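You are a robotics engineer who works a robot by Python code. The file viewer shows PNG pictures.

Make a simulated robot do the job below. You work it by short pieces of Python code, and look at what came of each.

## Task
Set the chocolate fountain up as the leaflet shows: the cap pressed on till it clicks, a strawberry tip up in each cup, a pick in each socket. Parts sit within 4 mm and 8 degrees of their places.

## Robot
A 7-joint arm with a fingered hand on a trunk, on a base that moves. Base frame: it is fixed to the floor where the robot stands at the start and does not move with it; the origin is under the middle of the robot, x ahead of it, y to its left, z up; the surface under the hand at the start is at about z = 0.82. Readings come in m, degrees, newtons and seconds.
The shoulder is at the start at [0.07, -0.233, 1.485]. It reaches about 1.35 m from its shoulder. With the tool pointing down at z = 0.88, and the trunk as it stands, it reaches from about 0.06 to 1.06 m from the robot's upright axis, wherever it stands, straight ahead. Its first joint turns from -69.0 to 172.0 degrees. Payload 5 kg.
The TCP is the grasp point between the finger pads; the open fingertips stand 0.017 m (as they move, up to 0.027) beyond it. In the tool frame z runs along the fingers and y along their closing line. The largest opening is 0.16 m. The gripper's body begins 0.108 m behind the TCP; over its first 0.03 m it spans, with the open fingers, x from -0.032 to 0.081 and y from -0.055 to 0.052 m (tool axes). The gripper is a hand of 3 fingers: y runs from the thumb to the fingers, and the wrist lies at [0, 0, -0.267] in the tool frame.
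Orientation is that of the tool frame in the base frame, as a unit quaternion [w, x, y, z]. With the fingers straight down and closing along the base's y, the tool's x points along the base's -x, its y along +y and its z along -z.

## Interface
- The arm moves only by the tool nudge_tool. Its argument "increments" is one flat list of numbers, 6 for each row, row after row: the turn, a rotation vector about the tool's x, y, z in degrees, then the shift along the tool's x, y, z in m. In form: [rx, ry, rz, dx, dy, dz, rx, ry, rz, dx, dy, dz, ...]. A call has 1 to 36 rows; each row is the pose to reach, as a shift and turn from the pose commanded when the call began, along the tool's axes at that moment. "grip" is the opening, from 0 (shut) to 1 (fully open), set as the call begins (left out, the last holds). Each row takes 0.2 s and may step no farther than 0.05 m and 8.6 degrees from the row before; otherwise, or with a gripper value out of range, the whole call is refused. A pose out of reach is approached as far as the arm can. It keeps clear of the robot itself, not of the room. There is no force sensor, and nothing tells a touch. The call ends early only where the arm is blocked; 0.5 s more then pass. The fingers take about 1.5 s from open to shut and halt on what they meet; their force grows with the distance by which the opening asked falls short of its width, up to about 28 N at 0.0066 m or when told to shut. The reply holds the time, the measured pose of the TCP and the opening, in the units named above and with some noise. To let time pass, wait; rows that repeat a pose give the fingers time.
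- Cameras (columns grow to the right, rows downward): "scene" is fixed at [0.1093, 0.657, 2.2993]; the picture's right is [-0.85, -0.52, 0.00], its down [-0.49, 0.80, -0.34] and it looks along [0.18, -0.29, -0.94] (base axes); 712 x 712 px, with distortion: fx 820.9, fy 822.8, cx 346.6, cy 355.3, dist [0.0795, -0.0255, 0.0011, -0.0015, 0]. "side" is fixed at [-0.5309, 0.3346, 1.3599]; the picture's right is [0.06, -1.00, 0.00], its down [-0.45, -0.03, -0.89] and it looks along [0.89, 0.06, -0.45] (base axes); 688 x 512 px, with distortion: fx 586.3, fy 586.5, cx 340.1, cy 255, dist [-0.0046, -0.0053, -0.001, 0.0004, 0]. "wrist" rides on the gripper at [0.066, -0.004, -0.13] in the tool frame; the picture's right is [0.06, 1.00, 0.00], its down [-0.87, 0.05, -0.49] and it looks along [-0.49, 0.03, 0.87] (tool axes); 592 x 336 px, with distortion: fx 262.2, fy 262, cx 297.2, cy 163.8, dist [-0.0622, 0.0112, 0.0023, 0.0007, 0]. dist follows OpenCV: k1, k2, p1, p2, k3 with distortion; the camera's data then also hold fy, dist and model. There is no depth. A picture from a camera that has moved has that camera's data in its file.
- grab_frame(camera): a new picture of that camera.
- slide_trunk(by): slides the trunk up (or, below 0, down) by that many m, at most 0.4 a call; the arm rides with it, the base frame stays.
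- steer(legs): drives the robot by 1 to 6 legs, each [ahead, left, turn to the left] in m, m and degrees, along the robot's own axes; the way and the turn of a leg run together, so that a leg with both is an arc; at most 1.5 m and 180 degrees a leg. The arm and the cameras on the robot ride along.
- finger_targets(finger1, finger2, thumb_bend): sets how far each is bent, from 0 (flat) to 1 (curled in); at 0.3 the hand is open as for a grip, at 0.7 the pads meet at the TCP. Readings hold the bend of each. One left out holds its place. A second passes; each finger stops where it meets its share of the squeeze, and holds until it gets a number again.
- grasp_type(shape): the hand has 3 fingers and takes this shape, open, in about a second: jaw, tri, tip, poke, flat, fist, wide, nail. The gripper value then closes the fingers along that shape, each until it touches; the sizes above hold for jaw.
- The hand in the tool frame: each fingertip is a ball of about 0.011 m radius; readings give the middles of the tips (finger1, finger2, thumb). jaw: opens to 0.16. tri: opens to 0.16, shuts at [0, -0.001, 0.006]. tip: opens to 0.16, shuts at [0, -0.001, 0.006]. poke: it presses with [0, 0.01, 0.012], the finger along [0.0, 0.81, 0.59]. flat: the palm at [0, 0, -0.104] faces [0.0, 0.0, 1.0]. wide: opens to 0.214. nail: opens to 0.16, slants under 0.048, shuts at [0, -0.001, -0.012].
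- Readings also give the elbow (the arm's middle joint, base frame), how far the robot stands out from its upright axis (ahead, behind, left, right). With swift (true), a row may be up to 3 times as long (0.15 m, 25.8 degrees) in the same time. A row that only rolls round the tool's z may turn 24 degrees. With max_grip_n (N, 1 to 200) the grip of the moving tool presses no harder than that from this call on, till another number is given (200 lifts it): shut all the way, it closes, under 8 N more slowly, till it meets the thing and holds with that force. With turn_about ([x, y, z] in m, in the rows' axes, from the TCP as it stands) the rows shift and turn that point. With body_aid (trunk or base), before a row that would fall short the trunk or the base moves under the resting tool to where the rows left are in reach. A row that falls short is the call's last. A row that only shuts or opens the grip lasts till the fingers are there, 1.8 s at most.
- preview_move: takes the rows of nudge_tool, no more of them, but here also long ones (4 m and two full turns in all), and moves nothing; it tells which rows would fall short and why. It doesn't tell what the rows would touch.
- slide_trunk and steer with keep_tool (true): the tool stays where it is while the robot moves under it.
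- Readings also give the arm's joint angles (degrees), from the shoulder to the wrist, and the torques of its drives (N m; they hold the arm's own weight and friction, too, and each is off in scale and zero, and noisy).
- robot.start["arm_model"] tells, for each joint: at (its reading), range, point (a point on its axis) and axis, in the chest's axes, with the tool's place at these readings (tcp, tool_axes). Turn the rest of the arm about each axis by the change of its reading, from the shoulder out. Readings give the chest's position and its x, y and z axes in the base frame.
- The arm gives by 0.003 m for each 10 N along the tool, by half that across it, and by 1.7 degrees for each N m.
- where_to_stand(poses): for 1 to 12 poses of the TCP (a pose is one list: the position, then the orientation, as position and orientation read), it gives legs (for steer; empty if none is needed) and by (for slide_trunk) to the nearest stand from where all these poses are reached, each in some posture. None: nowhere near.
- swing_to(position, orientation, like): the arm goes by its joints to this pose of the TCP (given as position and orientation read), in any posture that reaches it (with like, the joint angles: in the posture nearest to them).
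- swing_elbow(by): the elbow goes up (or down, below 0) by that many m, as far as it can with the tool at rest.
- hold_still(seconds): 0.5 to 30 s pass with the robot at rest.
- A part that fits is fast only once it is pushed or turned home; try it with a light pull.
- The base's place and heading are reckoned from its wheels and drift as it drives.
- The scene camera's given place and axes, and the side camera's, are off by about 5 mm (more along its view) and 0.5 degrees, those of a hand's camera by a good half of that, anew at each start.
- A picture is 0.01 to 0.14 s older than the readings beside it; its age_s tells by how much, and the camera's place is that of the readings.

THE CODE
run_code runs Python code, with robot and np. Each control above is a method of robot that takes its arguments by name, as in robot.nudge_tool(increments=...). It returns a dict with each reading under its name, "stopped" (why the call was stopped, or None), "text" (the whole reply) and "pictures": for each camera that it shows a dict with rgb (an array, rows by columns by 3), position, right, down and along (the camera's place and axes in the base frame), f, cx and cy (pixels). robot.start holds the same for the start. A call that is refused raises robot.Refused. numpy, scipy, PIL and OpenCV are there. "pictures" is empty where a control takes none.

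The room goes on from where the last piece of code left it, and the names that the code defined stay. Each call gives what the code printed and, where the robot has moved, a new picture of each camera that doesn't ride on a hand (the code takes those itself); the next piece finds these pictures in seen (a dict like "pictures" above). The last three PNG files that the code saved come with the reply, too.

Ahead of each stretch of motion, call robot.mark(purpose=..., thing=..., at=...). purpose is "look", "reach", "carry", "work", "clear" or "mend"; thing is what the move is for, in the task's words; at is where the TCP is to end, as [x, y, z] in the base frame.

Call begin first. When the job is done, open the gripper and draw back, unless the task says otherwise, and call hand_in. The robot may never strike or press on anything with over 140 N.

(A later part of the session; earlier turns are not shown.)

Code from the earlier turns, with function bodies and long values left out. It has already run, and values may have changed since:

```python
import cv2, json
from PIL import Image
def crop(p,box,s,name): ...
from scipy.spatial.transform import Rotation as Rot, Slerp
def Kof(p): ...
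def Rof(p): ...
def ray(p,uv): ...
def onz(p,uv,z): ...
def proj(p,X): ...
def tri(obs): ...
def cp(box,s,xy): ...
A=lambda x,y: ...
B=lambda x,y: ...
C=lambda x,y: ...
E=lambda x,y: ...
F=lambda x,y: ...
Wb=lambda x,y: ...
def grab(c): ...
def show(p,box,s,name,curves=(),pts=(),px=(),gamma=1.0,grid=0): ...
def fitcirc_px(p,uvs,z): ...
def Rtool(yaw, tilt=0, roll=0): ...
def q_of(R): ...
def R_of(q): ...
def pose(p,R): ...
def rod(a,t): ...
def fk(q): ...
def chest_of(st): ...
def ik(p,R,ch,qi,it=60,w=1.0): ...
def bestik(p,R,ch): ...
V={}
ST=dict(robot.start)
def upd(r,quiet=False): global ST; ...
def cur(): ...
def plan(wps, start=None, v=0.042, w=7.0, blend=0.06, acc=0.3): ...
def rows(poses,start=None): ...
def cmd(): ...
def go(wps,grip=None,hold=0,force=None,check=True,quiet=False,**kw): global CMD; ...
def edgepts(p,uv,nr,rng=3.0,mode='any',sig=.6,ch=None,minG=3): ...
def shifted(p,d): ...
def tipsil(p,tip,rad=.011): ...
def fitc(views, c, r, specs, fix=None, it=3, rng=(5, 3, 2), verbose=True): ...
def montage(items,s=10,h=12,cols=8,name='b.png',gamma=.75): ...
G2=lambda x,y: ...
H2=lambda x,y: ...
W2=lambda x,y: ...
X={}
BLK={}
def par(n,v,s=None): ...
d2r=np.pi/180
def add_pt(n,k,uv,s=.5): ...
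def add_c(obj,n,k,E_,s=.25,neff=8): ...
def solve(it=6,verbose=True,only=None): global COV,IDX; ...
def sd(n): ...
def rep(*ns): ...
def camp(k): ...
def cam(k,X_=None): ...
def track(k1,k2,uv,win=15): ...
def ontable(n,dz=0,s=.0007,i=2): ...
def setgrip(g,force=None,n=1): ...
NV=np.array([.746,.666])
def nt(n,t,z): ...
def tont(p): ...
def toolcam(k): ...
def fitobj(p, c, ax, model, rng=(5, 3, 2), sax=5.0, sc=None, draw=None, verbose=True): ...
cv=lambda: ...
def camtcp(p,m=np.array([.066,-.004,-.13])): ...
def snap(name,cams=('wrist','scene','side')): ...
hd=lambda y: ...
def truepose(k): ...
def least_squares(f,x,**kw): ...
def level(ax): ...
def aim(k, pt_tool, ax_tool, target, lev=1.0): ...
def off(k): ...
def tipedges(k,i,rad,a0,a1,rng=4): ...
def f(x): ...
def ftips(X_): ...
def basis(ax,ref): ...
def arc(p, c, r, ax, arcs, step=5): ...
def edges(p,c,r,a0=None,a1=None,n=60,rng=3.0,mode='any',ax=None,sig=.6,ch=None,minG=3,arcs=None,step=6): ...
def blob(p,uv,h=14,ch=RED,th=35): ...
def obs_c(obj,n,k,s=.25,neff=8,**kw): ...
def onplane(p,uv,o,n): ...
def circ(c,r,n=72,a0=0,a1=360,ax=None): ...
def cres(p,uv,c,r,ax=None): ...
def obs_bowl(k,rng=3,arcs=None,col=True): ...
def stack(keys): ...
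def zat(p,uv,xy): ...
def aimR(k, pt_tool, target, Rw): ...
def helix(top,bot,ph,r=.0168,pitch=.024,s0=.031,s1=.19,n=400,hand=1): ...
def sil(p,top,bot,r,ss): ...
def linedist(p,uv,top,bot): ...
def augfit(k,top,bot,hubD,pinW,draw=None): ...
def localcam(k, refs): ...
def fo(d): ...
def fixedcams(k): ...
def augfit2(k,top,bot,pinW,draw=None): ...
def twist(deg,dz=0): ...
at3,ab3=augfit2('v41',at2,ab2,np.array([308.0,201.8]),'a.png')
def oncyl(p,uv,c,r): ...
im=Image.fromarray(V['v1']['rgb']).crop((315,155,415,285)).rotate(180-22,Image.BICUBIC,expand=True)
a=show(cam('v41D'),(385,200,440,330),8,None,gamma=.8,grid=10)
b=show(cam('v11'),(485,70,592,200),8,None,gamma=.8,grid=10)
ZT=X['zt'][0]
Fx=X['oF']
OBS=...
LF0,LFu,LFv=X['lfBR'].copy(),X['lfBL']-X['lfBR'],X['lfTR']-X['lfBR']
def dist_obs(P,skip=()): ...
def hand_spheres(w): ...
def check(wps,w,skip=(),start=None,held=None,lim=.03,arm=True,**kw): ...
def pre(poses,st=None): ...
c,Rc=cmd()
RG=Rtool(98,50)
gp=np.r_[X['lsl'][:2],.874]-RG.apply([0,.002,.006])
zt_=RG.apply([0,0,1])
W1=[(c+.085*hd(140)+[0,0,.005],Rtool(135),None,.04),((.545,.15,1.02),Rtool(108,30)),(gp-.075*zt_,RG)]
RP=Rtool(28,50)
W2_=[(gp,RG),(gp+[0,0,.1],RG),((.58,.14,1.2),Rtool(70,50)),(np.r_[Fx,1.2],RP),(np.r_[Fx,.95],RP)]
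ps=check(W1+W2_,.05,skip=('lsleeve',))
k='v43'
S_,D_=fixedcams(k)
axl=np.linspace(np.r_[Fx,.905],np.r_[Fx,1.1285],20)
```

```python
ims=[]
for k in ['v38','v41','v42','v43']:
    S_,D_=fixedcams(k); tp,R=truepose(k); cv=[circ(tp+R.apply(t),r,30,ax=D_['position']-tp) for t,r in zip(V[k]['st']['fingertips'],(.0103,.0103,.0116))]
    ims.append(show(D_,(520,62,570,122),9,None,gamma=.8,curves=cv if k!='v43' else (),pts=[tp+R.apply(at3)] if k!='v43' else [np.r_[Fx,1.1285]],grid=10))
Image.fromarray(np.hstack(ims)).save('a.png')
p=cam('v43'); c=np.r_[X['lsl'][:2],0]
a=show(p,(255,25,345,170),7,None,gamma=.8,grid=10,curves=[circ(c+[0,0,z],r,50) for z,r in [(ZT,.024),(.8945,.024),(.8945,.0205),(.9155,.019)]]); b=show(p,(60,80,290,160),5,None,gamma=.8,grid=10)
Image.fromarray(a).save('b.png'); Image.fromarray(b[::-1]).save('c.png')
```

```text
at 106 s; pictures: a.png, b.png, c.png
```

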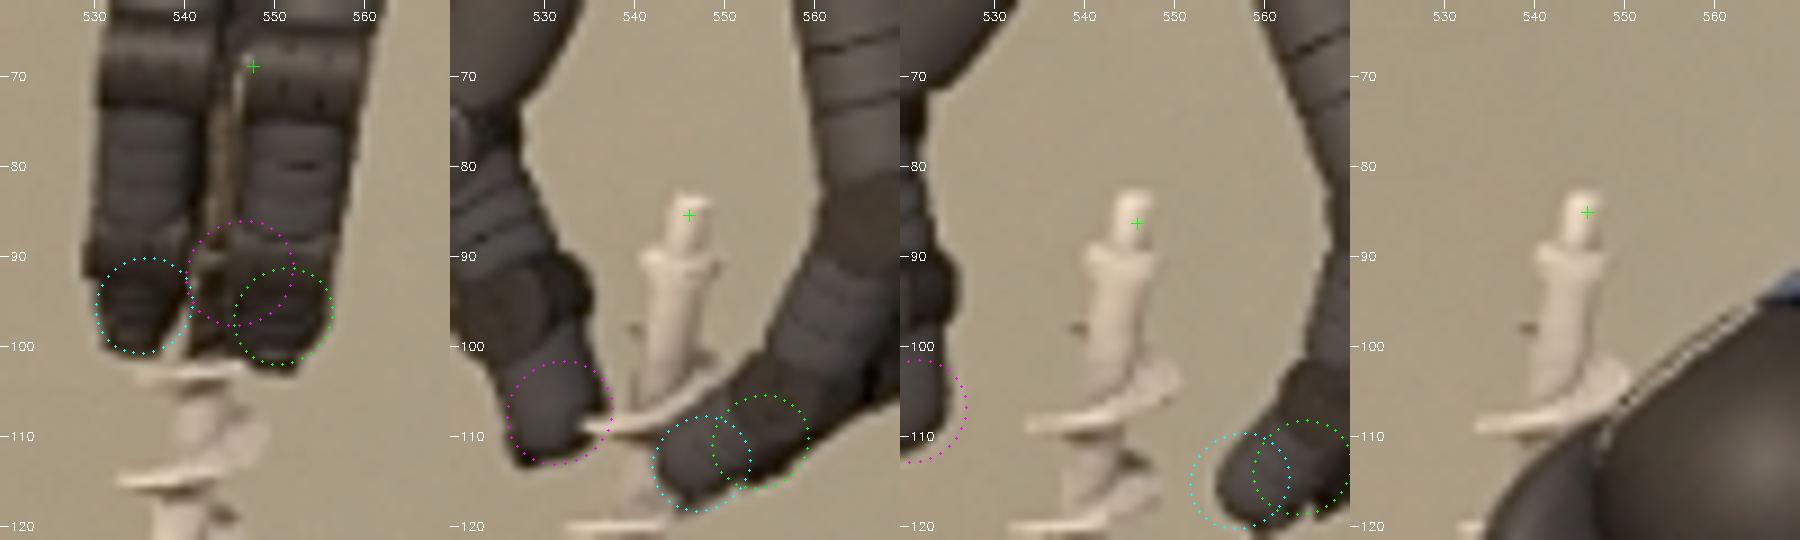

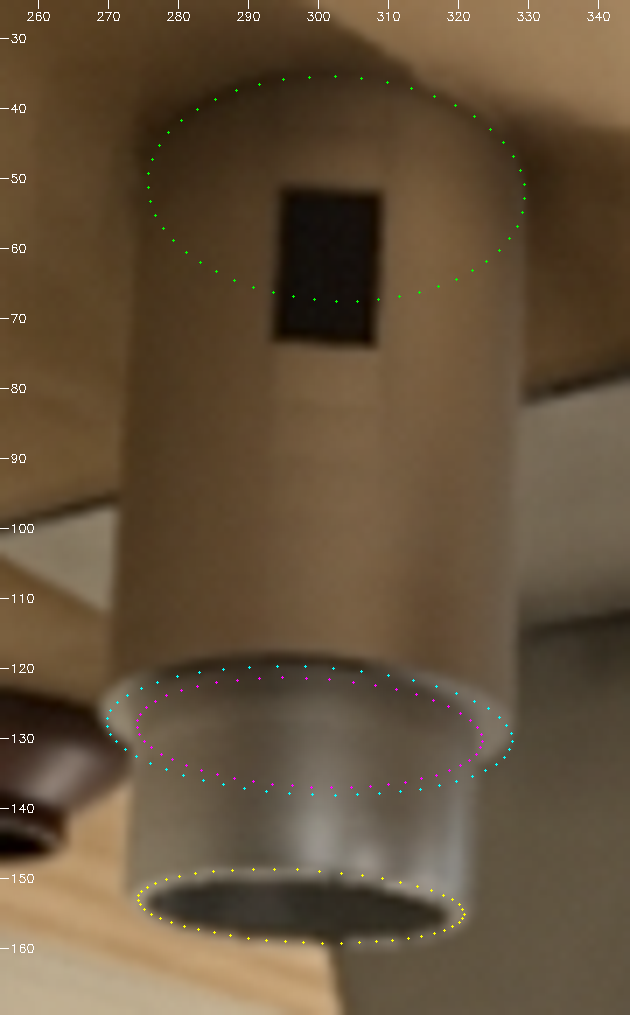

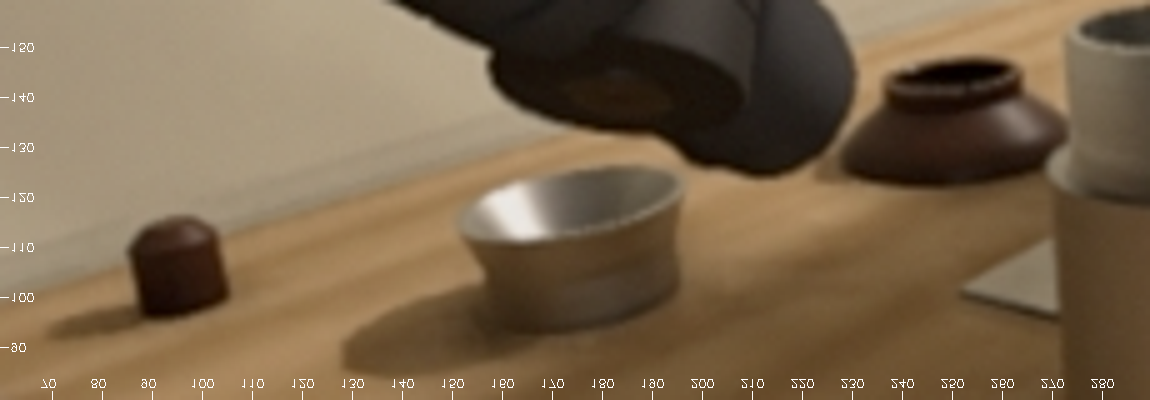

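```python
def silh(p,c,a,h0,h1,r,step=.003):
    hs=np.arange(h0,h1+1e-9,step); return sil(p,c,c-a,r,-hs)
def tipmask(p,uv,tips,m=2.5,rad=(.0108,.0108,.0122)):
    ok=np.ones(len(uv),bool)
    if tips is None or not len(uv): return ok
    d=ray(p,uv).reshape(-1,3)
    for t,r in zip(tips,rad):
        v=t-p['position']; ok&=np.linalg.norm(np.cross(d,v),axis=1)>r+m*np.linalg.norm(v)/p['f']
    return ok
def getE(p,c,a,el,rng,tips=None):
    s=dict(el[-1]); s['rng']=min(rng,s.get('rng',99))
    if el[0]=='c': e=edges(p,c+el[1]*a,el[2],ax=a,**s)
    else:
        sd_=s.pop('side',None); uv,nr=silh(p,c,a,el[1],el[2],el[3],s.pop('step',.003))
        if sd_ is not None: m=(nr[:,0]*sd_>0); uv,nr=uv[m],nr[m]
        e=edgepts(p,uv,nr,**s)
    return e[tipmask(p,e,tips)]
def resE(p,e,c,a,el,r=None,h=None):
    if not len(e): return np.zeros(0)
    if el[0]=='c': return cres(p,e,c+(el[1] if h is None else h)*a,el[2] if r is None else r,a)
    return (linedist(p,e,c+a*.1,c)-(el[3] if r is None else r))*p['f']/np.linalg.norm(c-p['position'])
def curvesE(p,c,a,el):
    if el[0]=='c': return circ(c+el[1]*a,el[2],40,ax=a)
    return None
def fitm(views,c,a,rng=(4,2.5,2),sax=4.,sc=(.01,.01,.01),fixax=False,draw=None,verbose=True):
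    # views: (camera, elements, fingertips or None, weight); c = centre of the part's bottom
    a0=np.array(a,float)/np.linalg.norm(a); _,u,w=basis(a0,[1,.0123,.0071] if abs(a0[0])<.95 else [0,1,0]); c0=np.array(c,float); x=np.r_[c0,0,0]
    AX=lambda x:(a0+x[3]*u+x[4]*w)/np.linalg.norm(a0+x[3]*u+x[4]*w)
    for g in rng:
        EE=[[getE(p,x[:3],AX(x),el,g if p['cam']=='wrist' else min(g,2),tips) for el in els] for p,els,tips,wt in views]
        def f(x):
            o=[wt*resE(p,e,x[:3],AX(x),el) for (p,els,tips,wt),E_ in zip(views,EE) for el,e in zip(els,E_)]
            return np.concatenate(o+[x[3:]/((.01 if fixax else sax)*d2r)*.5,(x[:3]-c0)/np.array(sc)*.5])
        s=least_squares(f,x,loss='cauchy',f_scale=.5,x_scale=[.001]*3+[.02]*2); x=s.x
    Cv=np.linalg.inv(s.jac.T@s.jac+1e-6*np.eye(5))*.25
    if verbose: print('bottom',x[:3],'axis',AX(x),'n',[[len(e) for e in E_] for E_ in EE],'mad %.2f'%np.median(np.abs(s.fun)),'sd',(np.sqrt(np.diag(Cv))*[1e3,1e3,1e3,57,57]).round(2))
    if draw:
        ims=[]
        for (p,els,tips,wt),E_ in zip(views,EE):
            cv=[q for el in els for q in [curvesE(p,x[:3],AX(x),el)] if q is not None]; q=np.vstack([proj(p,v) for v in cv]+list(E_)); lo=q.min(0)-10; hi=q.max(0)+10; sc_=min(700/(hi-lo)[1],800/(hi-lo)[0])
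            im=show(p,(lo[0],lo[1],hi[0],hi[1]),sc_,None,curves=cv,px=np.vstack(E_),gamma=.75); ims.append(np.vstack([im,np.zeros((max(0,720-len(im)),im.shape[1],3),np.uint8)])[:720])
        Image.fromarray(np.hstack(ims)).save(draw)
    return x[:3],AX(x)
UP=np.array([0,0,1.])
def obs_s(obj,n,k,h0,h1,s=.3,neff=6,**kw):
    el=('s',h0,h1,X[n][-1],kw); c=np.r_[X[obj],0]; e=getE(cam(k),c,UP,el,kw.get('rng',3))
    if len(e)>=4: BLK[('s',obj+n,k)]=(camp(k)+[obj,n],lambda X_:resE(cam(k,X_),e,np.r_[X_[obj],(h0+h1)/2],UP,el,r=X_[n][-1])/s,min(1.,neff/len(e)))
    return e
par('oL',X['lsl'][:2]); par('LTop',[.9155,.019]); par('LSh',[.8935,.0243]); par('LSp',[.0207])
for k in list(BLK):
    if k[1]=='lsl': del BLK[k]
for it in range(2):
    e=[obs_c('oL','LTop','v43',mode='ridge',rng=2,step=8),obs_c('oL','LSh','v43',rng=2,arcs=[(-70,70)]),obs_s('oL','LSh','v43',.86,.89,rng=2.5,minG=2),obs_s('oL','LSp','v43',.902,.912,rng=2.5,minG=2,step=.002)]
    for k in ['v1','v11','S','v41D']: obs_c('oL','LTop',k,mode='ridge',rng=2,step=10,s=.4)
    solve(5,it==1)
rep('oL','LTop','LSh','LSp','zt','oF'); print(X['e_v43'])
show(cam('v43'),(255,25,345,170),6,'a.png',gamma=.8,px=np.vstack(e))
```

```text
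cost 380.0 it 3
wrist [-0.8  2.3 -4.9] [-0.1  -0.11 -0.06] +- [0.3 0.3 0.4] [0.07 0.06 0.05]
scene [ 0.6  1.2 -3. ] [-0.25 -0.15 -0.18] +- [3.  2.5 1.3] [0.09 0.11 0.17]
side [-2.7  2.2 -3.2] [-0.44  0.11 -0.62] +- [3.1 2.1 2.4] [0.11 0.15 0.13]
bad [(('oLLSh', 'v43'), 1.8)]
oL         [0.5087 0.2627] +- [0.3 0.4]
LTop       [0.9159 0.0195] +- [0.5 0.1]
LSh        [0.8929 0.0244] +- [0.5 0.1]
LSp        [0.0202] +- [0.1]
zt         [0.8221] +- [0.8]
oF         [0.6998 0.0085] +- [0.4 0.3]
[ 0.0004  0.0003 -0.     -0.0003  0.001   0.0001]
at 106 s; pictures: a.png
```

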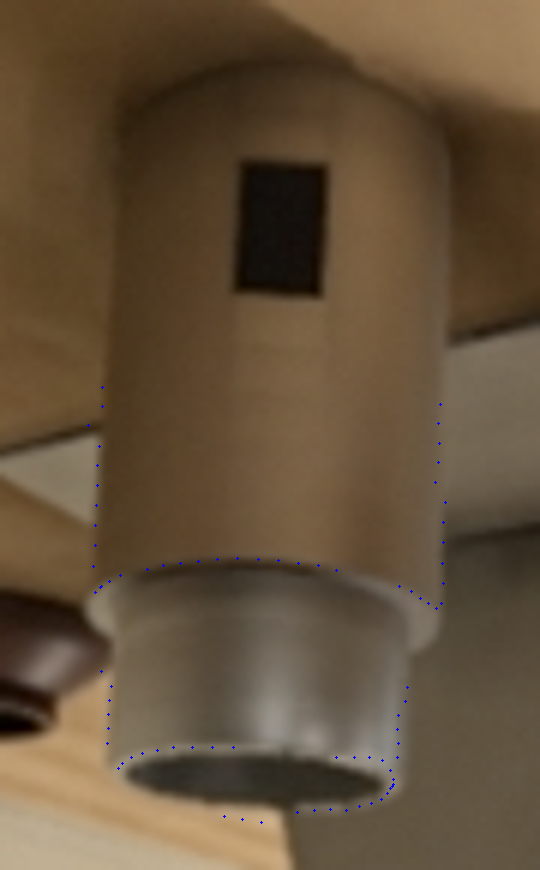

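```python
P,Rn=aimR('v43',[0,.001,.0058],np.r_[X['oL'],.873],RG); print(P)
check([(P,Rn)],.08,skip=('lsleeve',))
go([(P,Rn,.02)]); snap('v44',('wrist',))
setgrip(0,force=12); snap('v45')
ims=[]
for k in ['v44','v45']:
    c=np.r_[X['oL'],0]; ims.append(show(cam(k),(200,30,400,280),3.5,None,gamma=.7,curves=[circ(c+[0,0,z],r,50) for z,r in [(ZT,.0244),(.8929,.0244),(.9159,.0195)]]))
Image.fromarray(np.hstack(ims)).save('a.png')
```

```text
[0.5118 0.2589 0.8746]
5 rows; near: [('leaflet', 8, 'finger', 4), ('table', 26, 'tip', 4)] joint margin 25 j4 row 0 [  65.   66. -112.  113.   -1.   -7.  -28.]
t 107.6 pos [0.5102, 0.2571, 0.8758] q [-0.275, 0.685, -0.595, -0.318] w 0.0798 stopped None 
   joints [71.6, 65.6, -121.1, 114.1, 2.0, -7.7, -26.5] chest z 1.4872 tips [[0.0149, 0.0502, 0.0063], [-0.015, 0.05, 0.0063], [-0.0001, -0.0511, 0.0048]]
   rows 6 err mm [-1.6 -1.8  1.2] deg [-0.48  0.16  0.18]
t 109.6 pos [0.5102, 0.2572, 0.8755] q [-0.275, 0.685, -0.595, -0.318] w 0.0421 stopped None 
   joints [71.5, 65.5, -121.1, 114.1, 2.1, -7.8, -26.5] chest z 1.4872 tips [[0.0145, 0.032, 0.0054], [-0.015, 0.0317, 0.0059], [0.0003, -0.0315, 0.0046]]
at 110 s; pictures: scene, side, a.png
```

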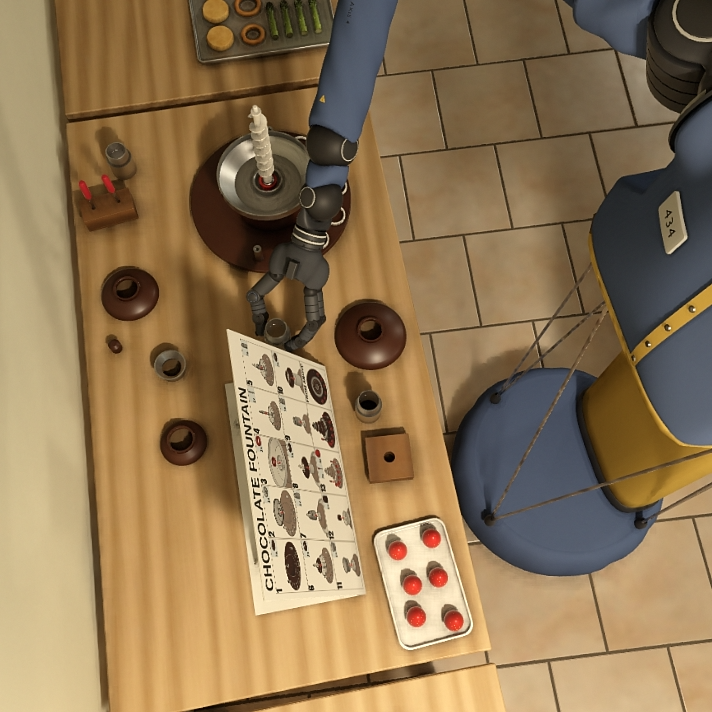

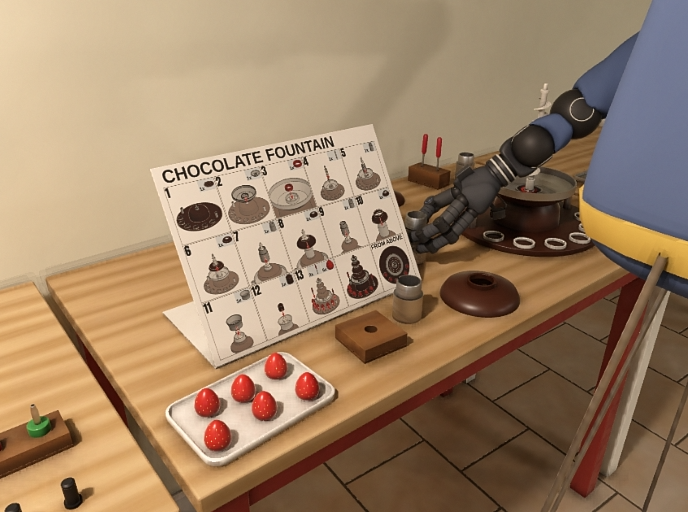

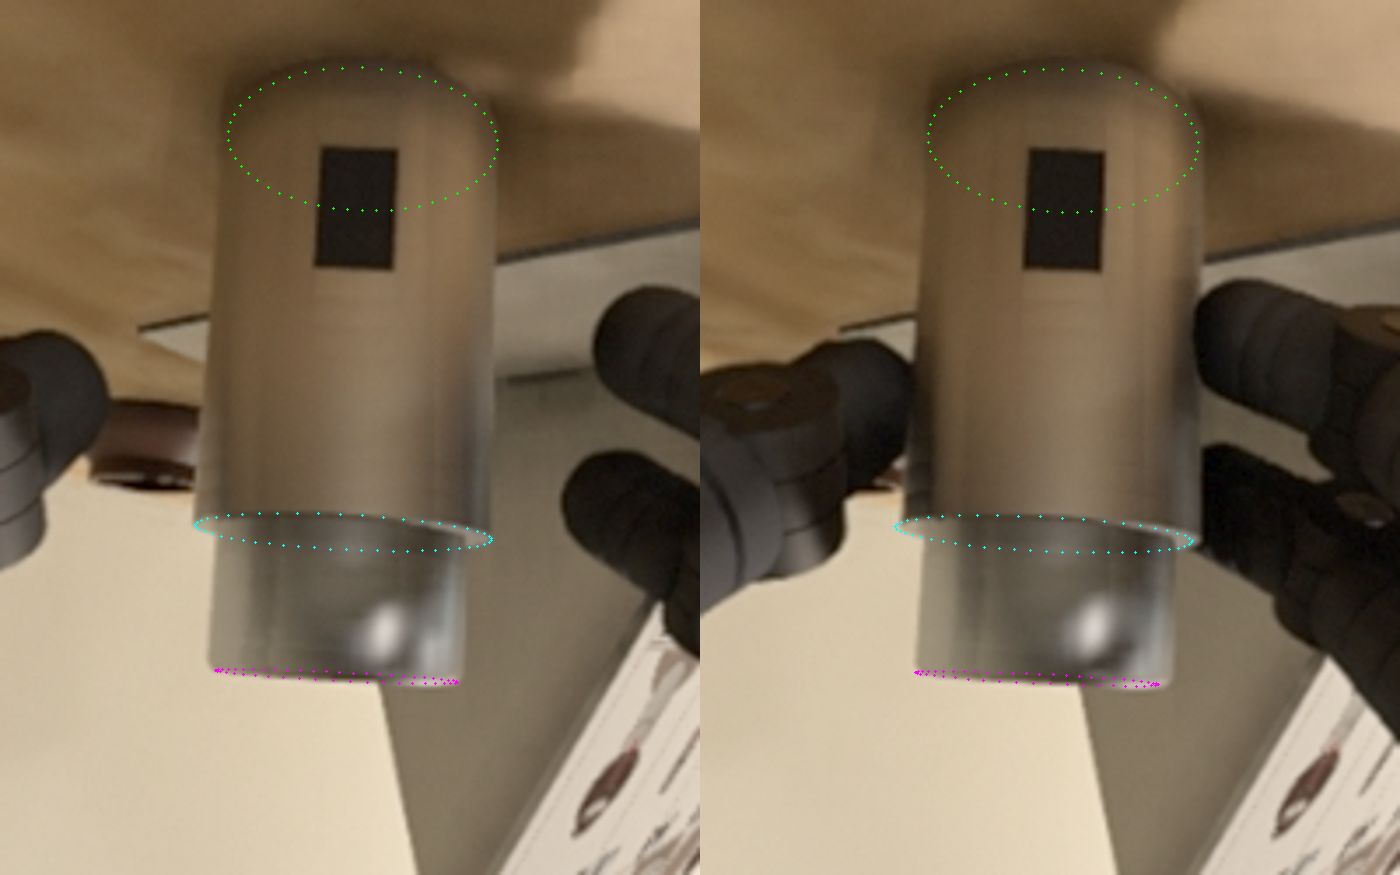

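```python
def corners(p,uvs):
    g=cv2.cvtColor(p['rgb'],cv2.COLOR_RGB2GRAY); return cv2.cornerSubPix(g,np.float32(uvs).reshape(-1,1,2),(3,3),(-1,-1),(3,40,.01)).reshape(-1,2).astype(float)
w44=corners(V['v44'],[cp((200,30),3.5,q) for q in [(321,147),(398,149),(394,269),(314,266)]]); w43=corners(V['v43'],[cp((255,25),7,q) for q in [(281,186),(384,191),(377,347),(273,342)]])
for it in range(2):
    obs_c('oL','LSh','v44',rng=2,arcs=[(-70,70)]); obs_s('oL','LSh','v44',.87,.89,rng=2.5,minG=3); obs_s('oL','LSp','v44',.897,.912,rng=2.5,minG=2,step=.002); solve(4,False)
rep('oL','LTop','LSh','LSp')
def oncyl3(p,uv,c,r):
    d=ray(p,uv); o=np.array(p['position']); a=d[:2]@d[:2]; b=2*d[:2]@(o[:2]-c); cc=(o[:2]-c)@(o[:2]-c)-r*r; return o+d*(-b-np.sqrt(max(b*b-4*a*cc,0)))/(2*a)
WL=np.array([oncyl3(cam('v44'),q,X['oL'],X['LSh'][1]) for q in w44])-np.r_[X['oL'],ZT]; print(WL, np.array([oncyl3(cam('v43'),q,X['oL'],X['LSh'][1]) for q in w43])-np.r_[X['oL'],ZT]-WL)
RS,RSP=X['LSh'][1],X['LSp'][0]; hSh,hTop=X['LSh'][0]-ZT,X['LTop'][0]-ZT
tp,R=truepose('v44'); Lb=R.inv().apply(np.r_[X['oL'],ZT]-tp); La=R.inv().apply(UP); print(Lb,La)
held=[(Lb+La*h,.025) for h in (.02,.045,.07)]
c,Rc=cmd(); RP=Rtool(28,50)*(RG.inv()*Rc)
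top=np.r_[Fx,1.145]-RP.apply(Lb)-off('v44')
W3=[(c+[.002,-.004,.04],Rc,.02,.02),((.56,.21,1.03),Rtool(88,50)),((.68,.10,1.20),Rtool(50,50)),(top+[0,0,.006],RP,None,.01),(top,RP,.01)]
ps=check(W3,.042,skip=('lsleeve',),held=held,acc=.22); pre(ps)
ps=check(W3+[(top-[0,0,.25],RP)],.042,skip=('lsleeve',),acc=.22); pre(ps)
```

```text
oL         [0.5088 0.2627] +- [0.3 0.4]
LTop       [0.9158 0.0195] +- [0.4 0.1]
LSh        [0.8928 0.0245] +- [0.4 0.1]
LSp        [0.0205] +- [0.1]
[[ 0.0099 -0.0224  0.0139]
 [-0.0018 -0.0244  0.014 ]
 [-0.0015 -0.0244  0.0339]
 [ 0.01   -0.0223  0.0339]] [[-0.0002 -0.0001  0.    ]
 [-0.      0.      0.0002]
 [-0.0001  0.     -0.0001]
 [-0.0005 -0.0002 -0.0001]]
[ 0.0377 -0.0002  0.0383] [-0.7638  0.0021 -0.6454]
19 rows; near: [('auger', 10, 'held', 18), ('leaflet', 19, 'finger', 0), ('table', -1, 'held', 0)] joint margin 3 j4 row 17 [ 81.  94. -88. 140. -55. -48.  49.]
every row is in reach
29 rows; near: [('bowl', 14, 'tip', 28), ('auger', 3, 'tip', 23), ('leaflet', 19, 'finger', 0)] joint margin 3 j4 row 16 [  55.   85. -105.  126.   15.  -54.    3.]
every row is in reach
at 110 s; pictures: scene, side
```

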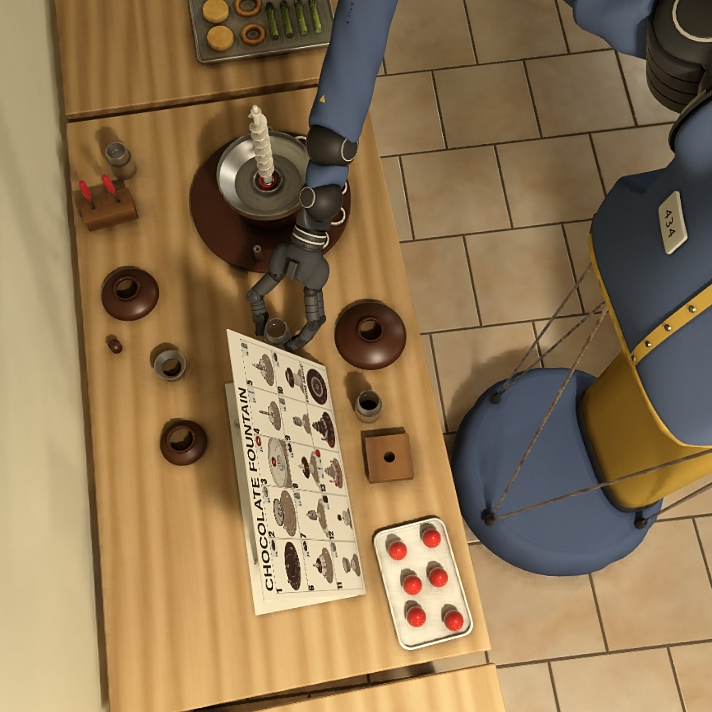

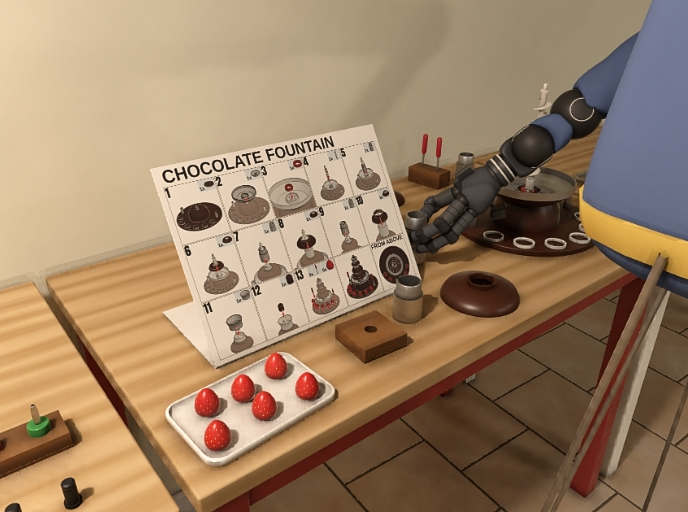

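```python
OBS['auger']=[(Fx,.017,.9,1.102),(Fx,.009,1.102,1.133)]; del OBS['lsleeve']
dRc=RG.inv()*Rc; RT=Rtool(58,50)*dRc
top=np.r_[Fx,1.143]-RT.apply(Lb)-off('v44')
W3=[(c+[.002,-.004,.04],Rc,.02,.02),((.555,.21,1.04),Rtool(90,50)),((.655,.11,1.205),Rtool(70,50)),(top+[0,0,.008],RT,None,.01),(top,RT,.01)]
ps=check(W3,.042,held=held,acc=.22)
robot.mark(purpose='carry',thing='long sleeve',at=[0.70,0.009,0.95])
go(W3,acc=.22); snap('v46')
S_,D_=fixedcams('v46'); tp,R=truepose('v46'); b=tp+R.apply(Lb); a=R.apply(La); cv=[circ(b+a*h,r,40,ax=a) for h,r in [(0,RS),(hSh,RS),(hTop,.0195)]]
im=show(cam('v46'),(220,0,380,240),4,None,gamma=.8,curves=cv,pts=[np.r_[Fx,1.132]],grid=10)
Image.fromarray(np.hstack([im,show(D_,(520,20,585,116),10,None,gamma=.8,curves=cv,grid=10)])).save('a.png'); show(S_,(225,55,285,125),10,'b.png',gamma=.8,curves=cv,grid=10);
```

```text
18 rows; near: [('auger', 4, 'held', 17), ('leaflet', 19, 'finger', 0), ('table', -1, 'held', 0)] joint margin 11 j4 row 13 [ 81. 105. -92. 133. -30. -15.   5.]
t 114.0 pos [0.6969, 0.0057, 1.196] q [0.369, -0.442, 0.791, 0.206] w 0.0422 stopped None 
   joints [98.2, 106.4, -104.2, 132.9, -36.8, -14.8, 4.0] chest z 1.4861 tips [[0.0145, 0.032, 0.0054], [-0.015, 0.0317, 0.0059], [0.0003, -0.0315, 0.0046]]
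   rows 18 err mm [-2.3  0.3  0.7] deg [-0.08  0.18  0.48]
at 114 s; pictures: scene, side, a.png, b.png
```

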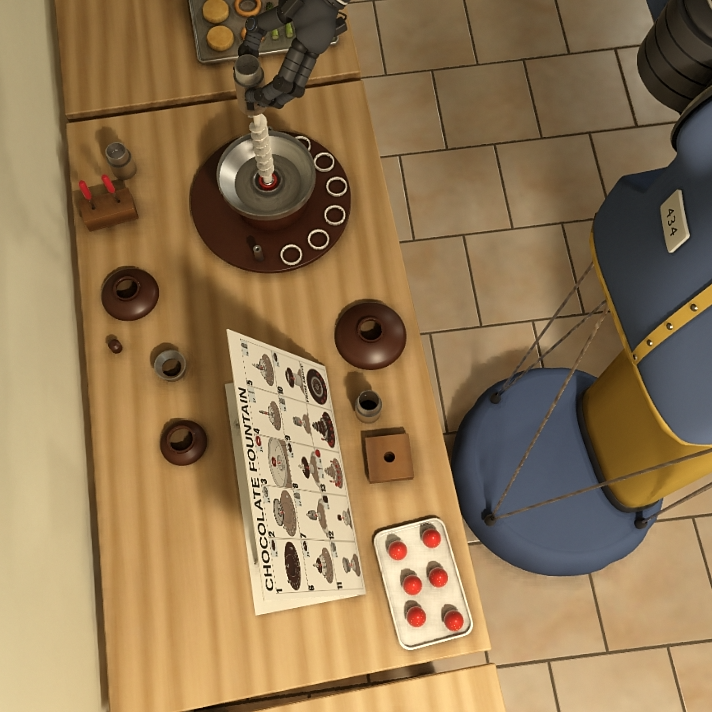

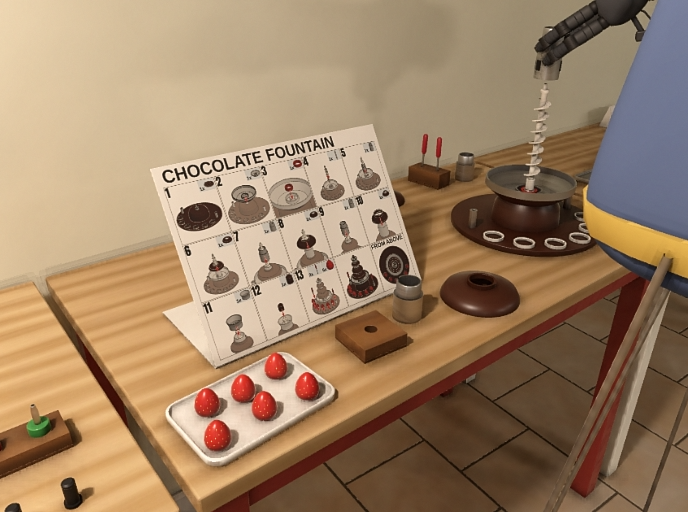

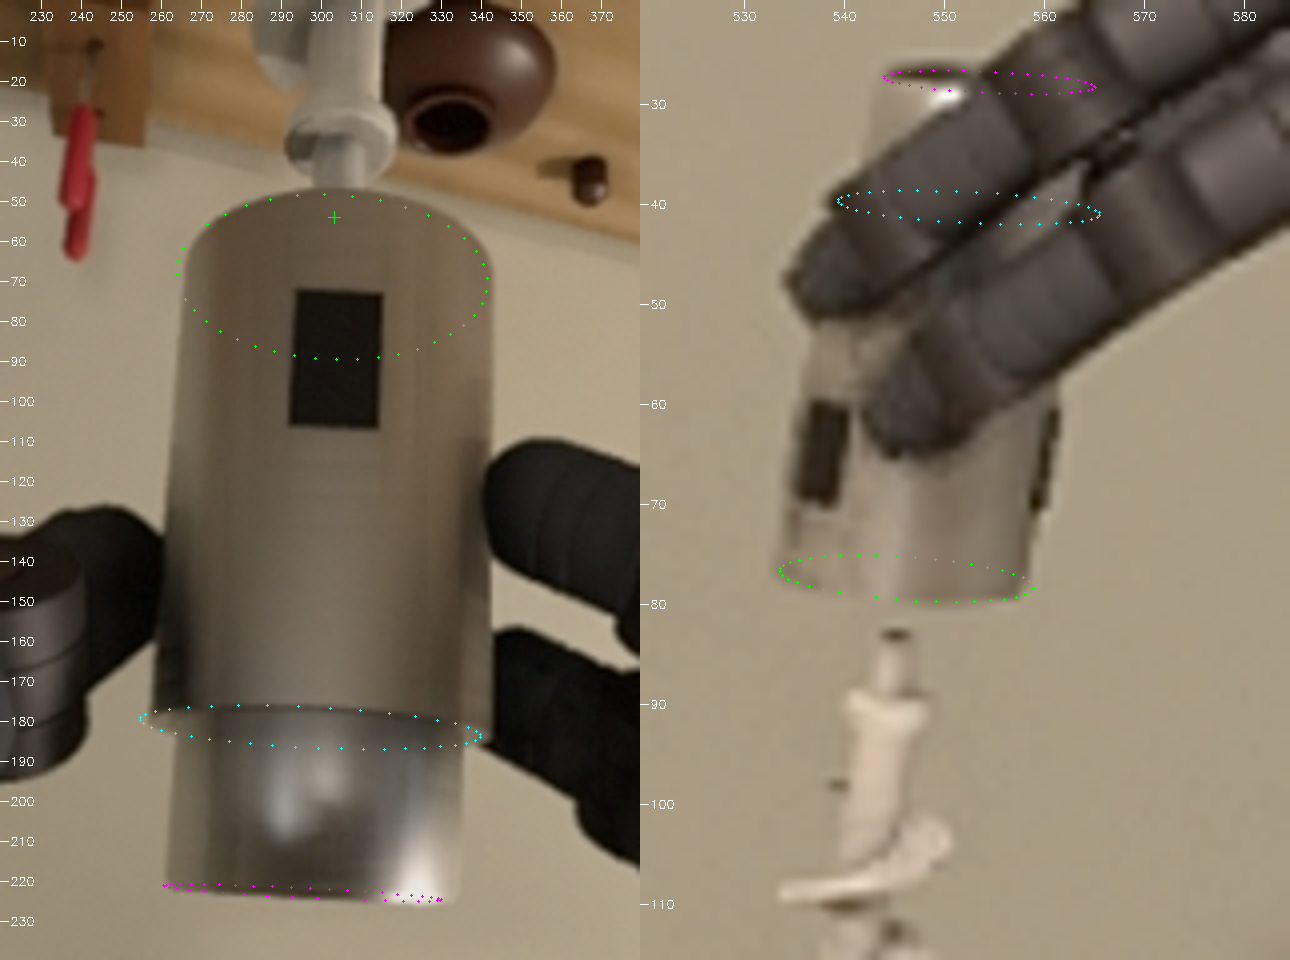

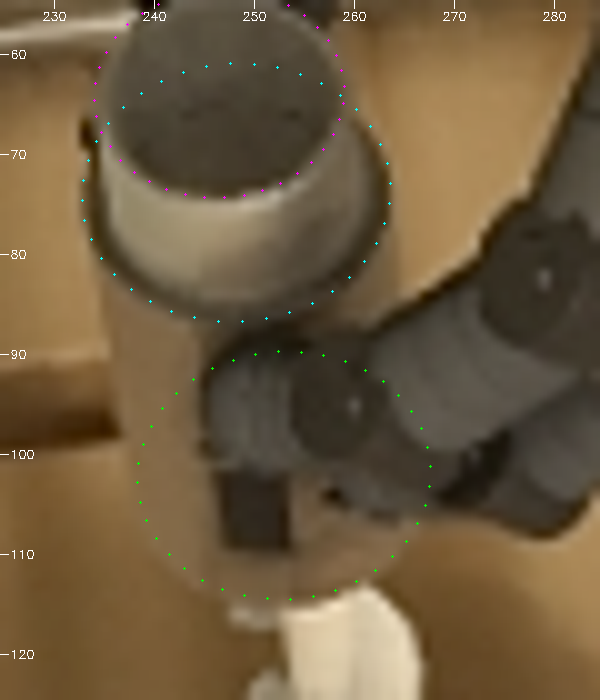

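```python
def fitL(k,Lb,La,win,draw=None):
    p=toolcam(k); tips=np.array(V[k]['st']['fingertips']); tp4,R4=truepose('v44'); Wt=R4.inv().apply(WL); La4=R4.inv().apply(UP); wc=corners(V[k],win)
    els=[('s',.004,.04,RS,dict(minG=3)),('s',.076,.09,RSP,dict(minG=3,step=.002)),('c',0,RS,dict(arcs=[(-75,-20),(20,75)],minG=3)),('c',hSh,RS,dict(arcs=[(-60,60)],minG=2,rng=2))]
    x=np.r_[Lb,Rot.align_vectors([La],[La4])[0].as_rotvec()]
    for g in (4,2.5,2):
        a=Rot.from_rotvec(x[3:]).apply(La4); E_=[getE(p,x[:3],a,el,g,tips) for el in els]
        def f(x):
            Rr=Rot.from_rotvec(x[3:]); a=Rr.apply(La4)
            return np.concatenate([resE(p,e,x[:3],a,el)*.6 for el,e in zip(els,E_)]+[2*(proj(p,x[:3]+Rr.apply(Wt))-wc).ravel()])
        s=least_squares(f,x,loss='cauchy',f_scale=.5,x_scale=[.001]*3+[.02]*3); x=s.x
    a=Rot.from_rotvec(x[3:]).apply(La4); tp,R=truepose(k)
    print('tool',x[:3],a,'n',[len(e) for e in E_],'mad %.2f'%np.median(np.abs(s.fun)),'win',s.fun[-8:].round(1)/2,'\n  world',tp+R.apply(x[:3]),R.apply(a),'off mm',((tp+R.apply(x[:3]))[:2]-X['oF'])*1000)
    if draw: show(p,(230,20,370,240),4,draw,px=np.vstack(E_+[wc]),gamma=.8)
    return x[:3],a,wc
Lb2,La2,wc=fitL('v46',Lb,La,[cp((220,0),4,q) for q in [(297,289),(384,294),(379,429),(289,425)]],'a.png')
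S_,D_=fixedcams('v46'); tp,R=truepose('v46'); b=tp+R.apply(Lb2); a=R.apply(La2)
fitm([(D_,[('s',.001,.012,RS,dict(minG=3,step=.002)),('s',.08,.09,RSP,dict(minG=3,side=-1,step=.002)),('c',0,RS,dict(arcs=[(-70,70)],minG=3))],None,1.),(S_,[('c',hTop,.0195,dict(mode='ridge')),('c',hSh,RS,dict(arcs=[(-90,90)],mode='out')),('s',.01,.06,RS,dict(side=-1))],None,1.)],b,a,sc=(.003,.003,.001),draw='b.png')
par('fl',np.r_[Fx,1.120]); add_pt('fl','v46',cp((220,0),4,(341,149)),.5); add_pt('fl','v46D',cp((520,20),10,(247,708)),.4); add_pt('fl','v43S',cp((235,80),7,(566-420,219)),.5); solve(4,False); rep('fl','oF')
```

```text
tool [0.0384 0.0008 0.0382] [-0.7702  0.0073 -0.6378] n [21, 15, 20, 17] mad 0.18 win [-0.05 -0.9   0.4  -1.    0.   -0.25 -0.1  -0.4 ] 
  world [0.6996 0.0105 1.143 ] [-0.0027  0.0102  0.9999] off mm [-0.1984  1.921 ]
bottom [0.7006 0.0118 1.1431] axis [-0.0196 -0.      0.9998] n [[12, 5, 21], [50, 24, 17]] mad 0.21 sd [0.74 0.5  0.25 0.46 0.35]
fl         [0.7    0.0097 1.1184] +- [0.7 0.7 0.7]
oF         [0.6999 0.0085] +- [0.4 0.3]
at 114 s; pictures: a.png, b.png
```

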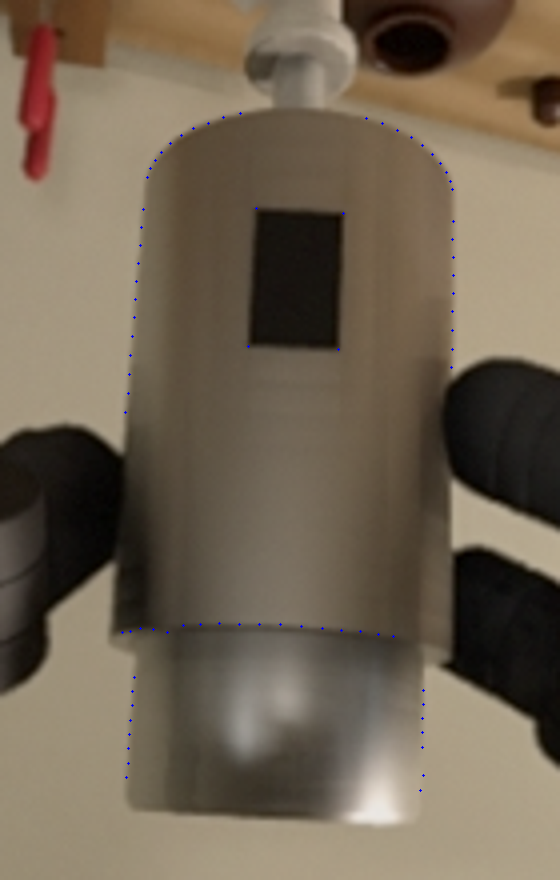

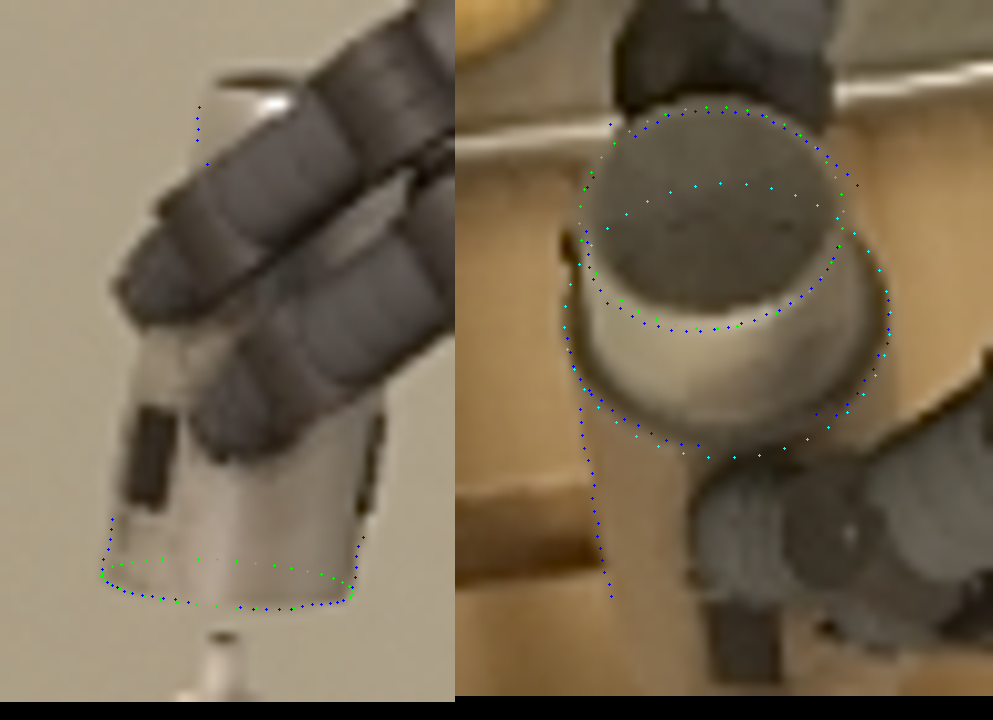

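```python
P,Rn=aim('v46',Lb2,La2,np.r_[(X['fl'][:2]*.6+X['oF']*.4),1.135]); print(P,cmd()[0])
go([(P,Rn,.006,.002),(P-[0,0,.125],Rn,.010)]); snap('v47'); print(off('v47'),ST['joint torques'])
Lb3,La3,wc=fitL('v47',Lb2,La2,wc,'a.png')
```

```text
[0.6996 0.0036 1.1873] [0.6992 0.0054 1.1953]
t 117.5 pos [0.6989, 0.0027, 1.0631] q [0.37, -0.438, 0.792, 0.209] w 0.042 stopped None 
   joints [93.1, 102.6, -121.9, 127.4, -13.8, -17.9, -8.3] chest z 1.4868 tips [[0.0145, 0.032, 0.0054], [-0.015, 0.0317, 0.0059], [0.0003, -0.0315, 0.0046]]
   rows 15 err mm [-0.7 -0.9  0.8] deg [-0.2   0.22  0.17]
[-0.0017 -0.0003  0.0014] [9.78, -0.73, 17.86, 5.23, 3.1, 0.07, 0.14]
tool [0.0385 0.001  0.0382] [-0.7729  0.0044 -0.6345] n [21, 14, 19, 17] mad 0.19 win [-0.05 -1.05  0.65 -0.95  0.1  -0.25 -0.15 -0.4 ] 
  world [0.6992 0.0081 1.0097] [0.0053 0.0023 1.    ] off mm [-0.6557 -0.3951]
at 117 s; pictures: scene, side, a.png
```

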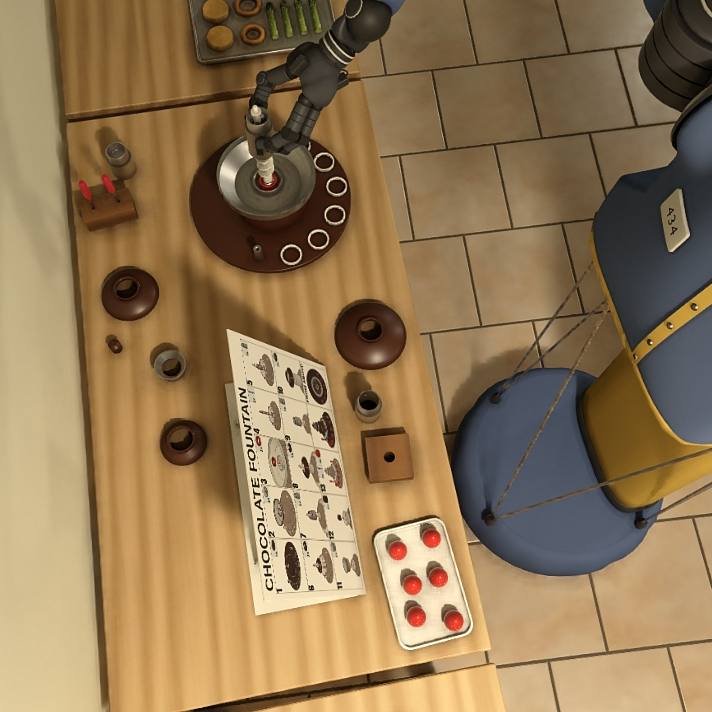

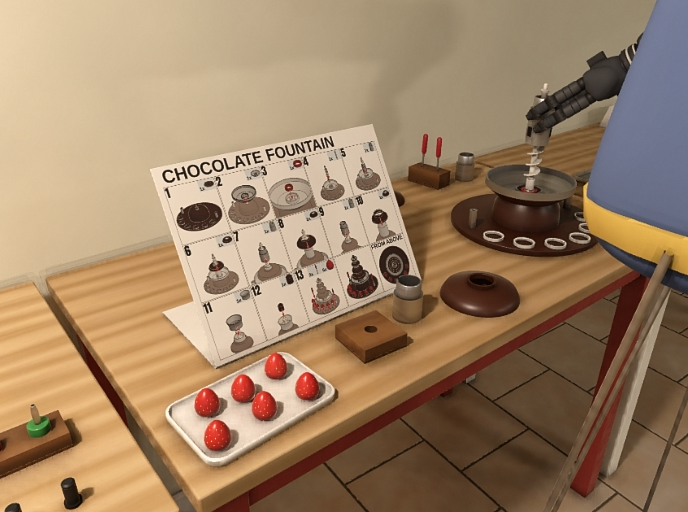

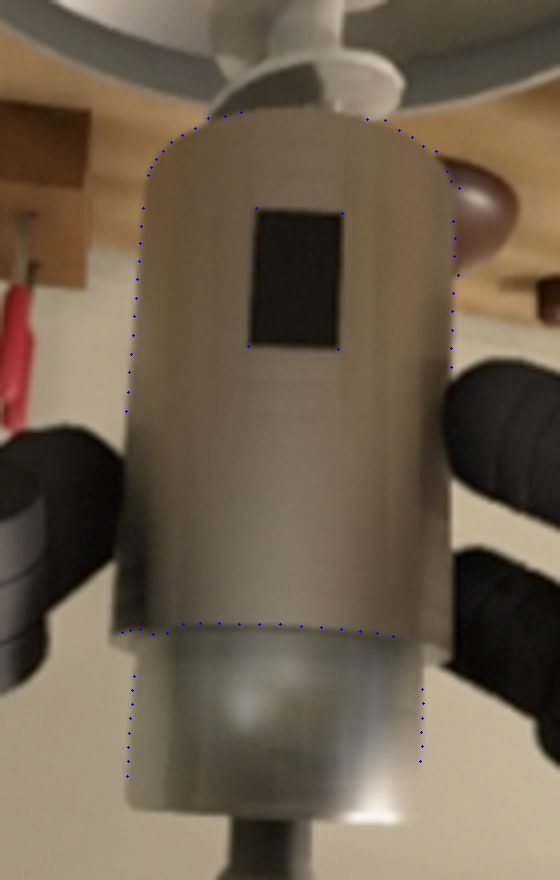

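```python
def aimY(k,pt,ax,target,dyaw=0,lev=1.0):
    tp,R=truepose(k); cp_,cR=V[k]['cmd']; dR=Rot.from_euler('z',dyaw,degrees=True)*Rot.from_rotvec(level(R.apply(ax)).as_rotvec()*lev)
    return cp_+(np.array(target)-(dR*R).apply(pt)-tp),dR*cR
rep('oB2','bCol2','bFloor2')
P,Rn=aimY('v47',Lb3,La3,np.r_[X['oB2'],.9135],-30,lev=.7); Pm,Rm=aimY('v47',Lb3,La3,np.r_[X['oB2'],.965],-15,lev=.7)
check([(Pm,Rm),(P,Rn)],.042,skip=('auger',))
go([(Pm,Rm,.012),(P,Rn,.010)],w=4); snap('v48'); print(off('v48'),ST['joint torques'])
Lb4,La4_,wc=fitL('v48',Lb3,La3,wc)
show(cam('v48'),(100,0,500,240),3.5,'a.png',gamma=.8,curves=[circ(np.r_[X['oB2'],X[n][0]],X[n][1],80) for n in ['bCol2','bFloor2','bBand2','bRim2']]);
```

```text
oB2        [0.7    0.0093] +- [0.3 0.3]
bCol2      [0.9065 0.0275] +- [0.6 0.1]
bFloor2    [0.8946 0.0653] +- [0.6 0.1]
8 rows; near: [] joint margin 16 j4 row 3 [  69.   86. -118.  127.   14.  -54.    4.]
t 120.3 pos [0.6969, 0.0066, 0.9684] q [0.415, -0.219, 0.877, 0.102] w 0.042 stopped None 
   joints [81.2, 86.3, -130.7, 128.5, 13.9, -54.8, 4.0] chest z 1.4813 tips [[0.0145, 0.032, 0.0054], [-0.015, 0.0317, 0.0059], [0.0003, -0.0315, 0.0046]]
   rows 12 err mm [-1.   0.5  2.3] deg [-0.39 -0.01  0.06]
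[-0.001   0.0003  0.0024] [17.79, 5.77, 12.32, 7.51, 2.75, -0.57, -0.23]
tool [0.0385 0.0009 0.0382] [-0.7734  0.0065 -0.6339] n [16, 16, 18, 16] mad 0.18 win [ 0.   -1.25  0.75 -0.9   0.05 -0.4  -0.25 -0.25] 
  world [0.7009 0.0095 0.9145] [-0.0029  0.0077  1.    ] off mm [1.0835 1.0239]
at 120 s; pictures: scene, side, a.png
```

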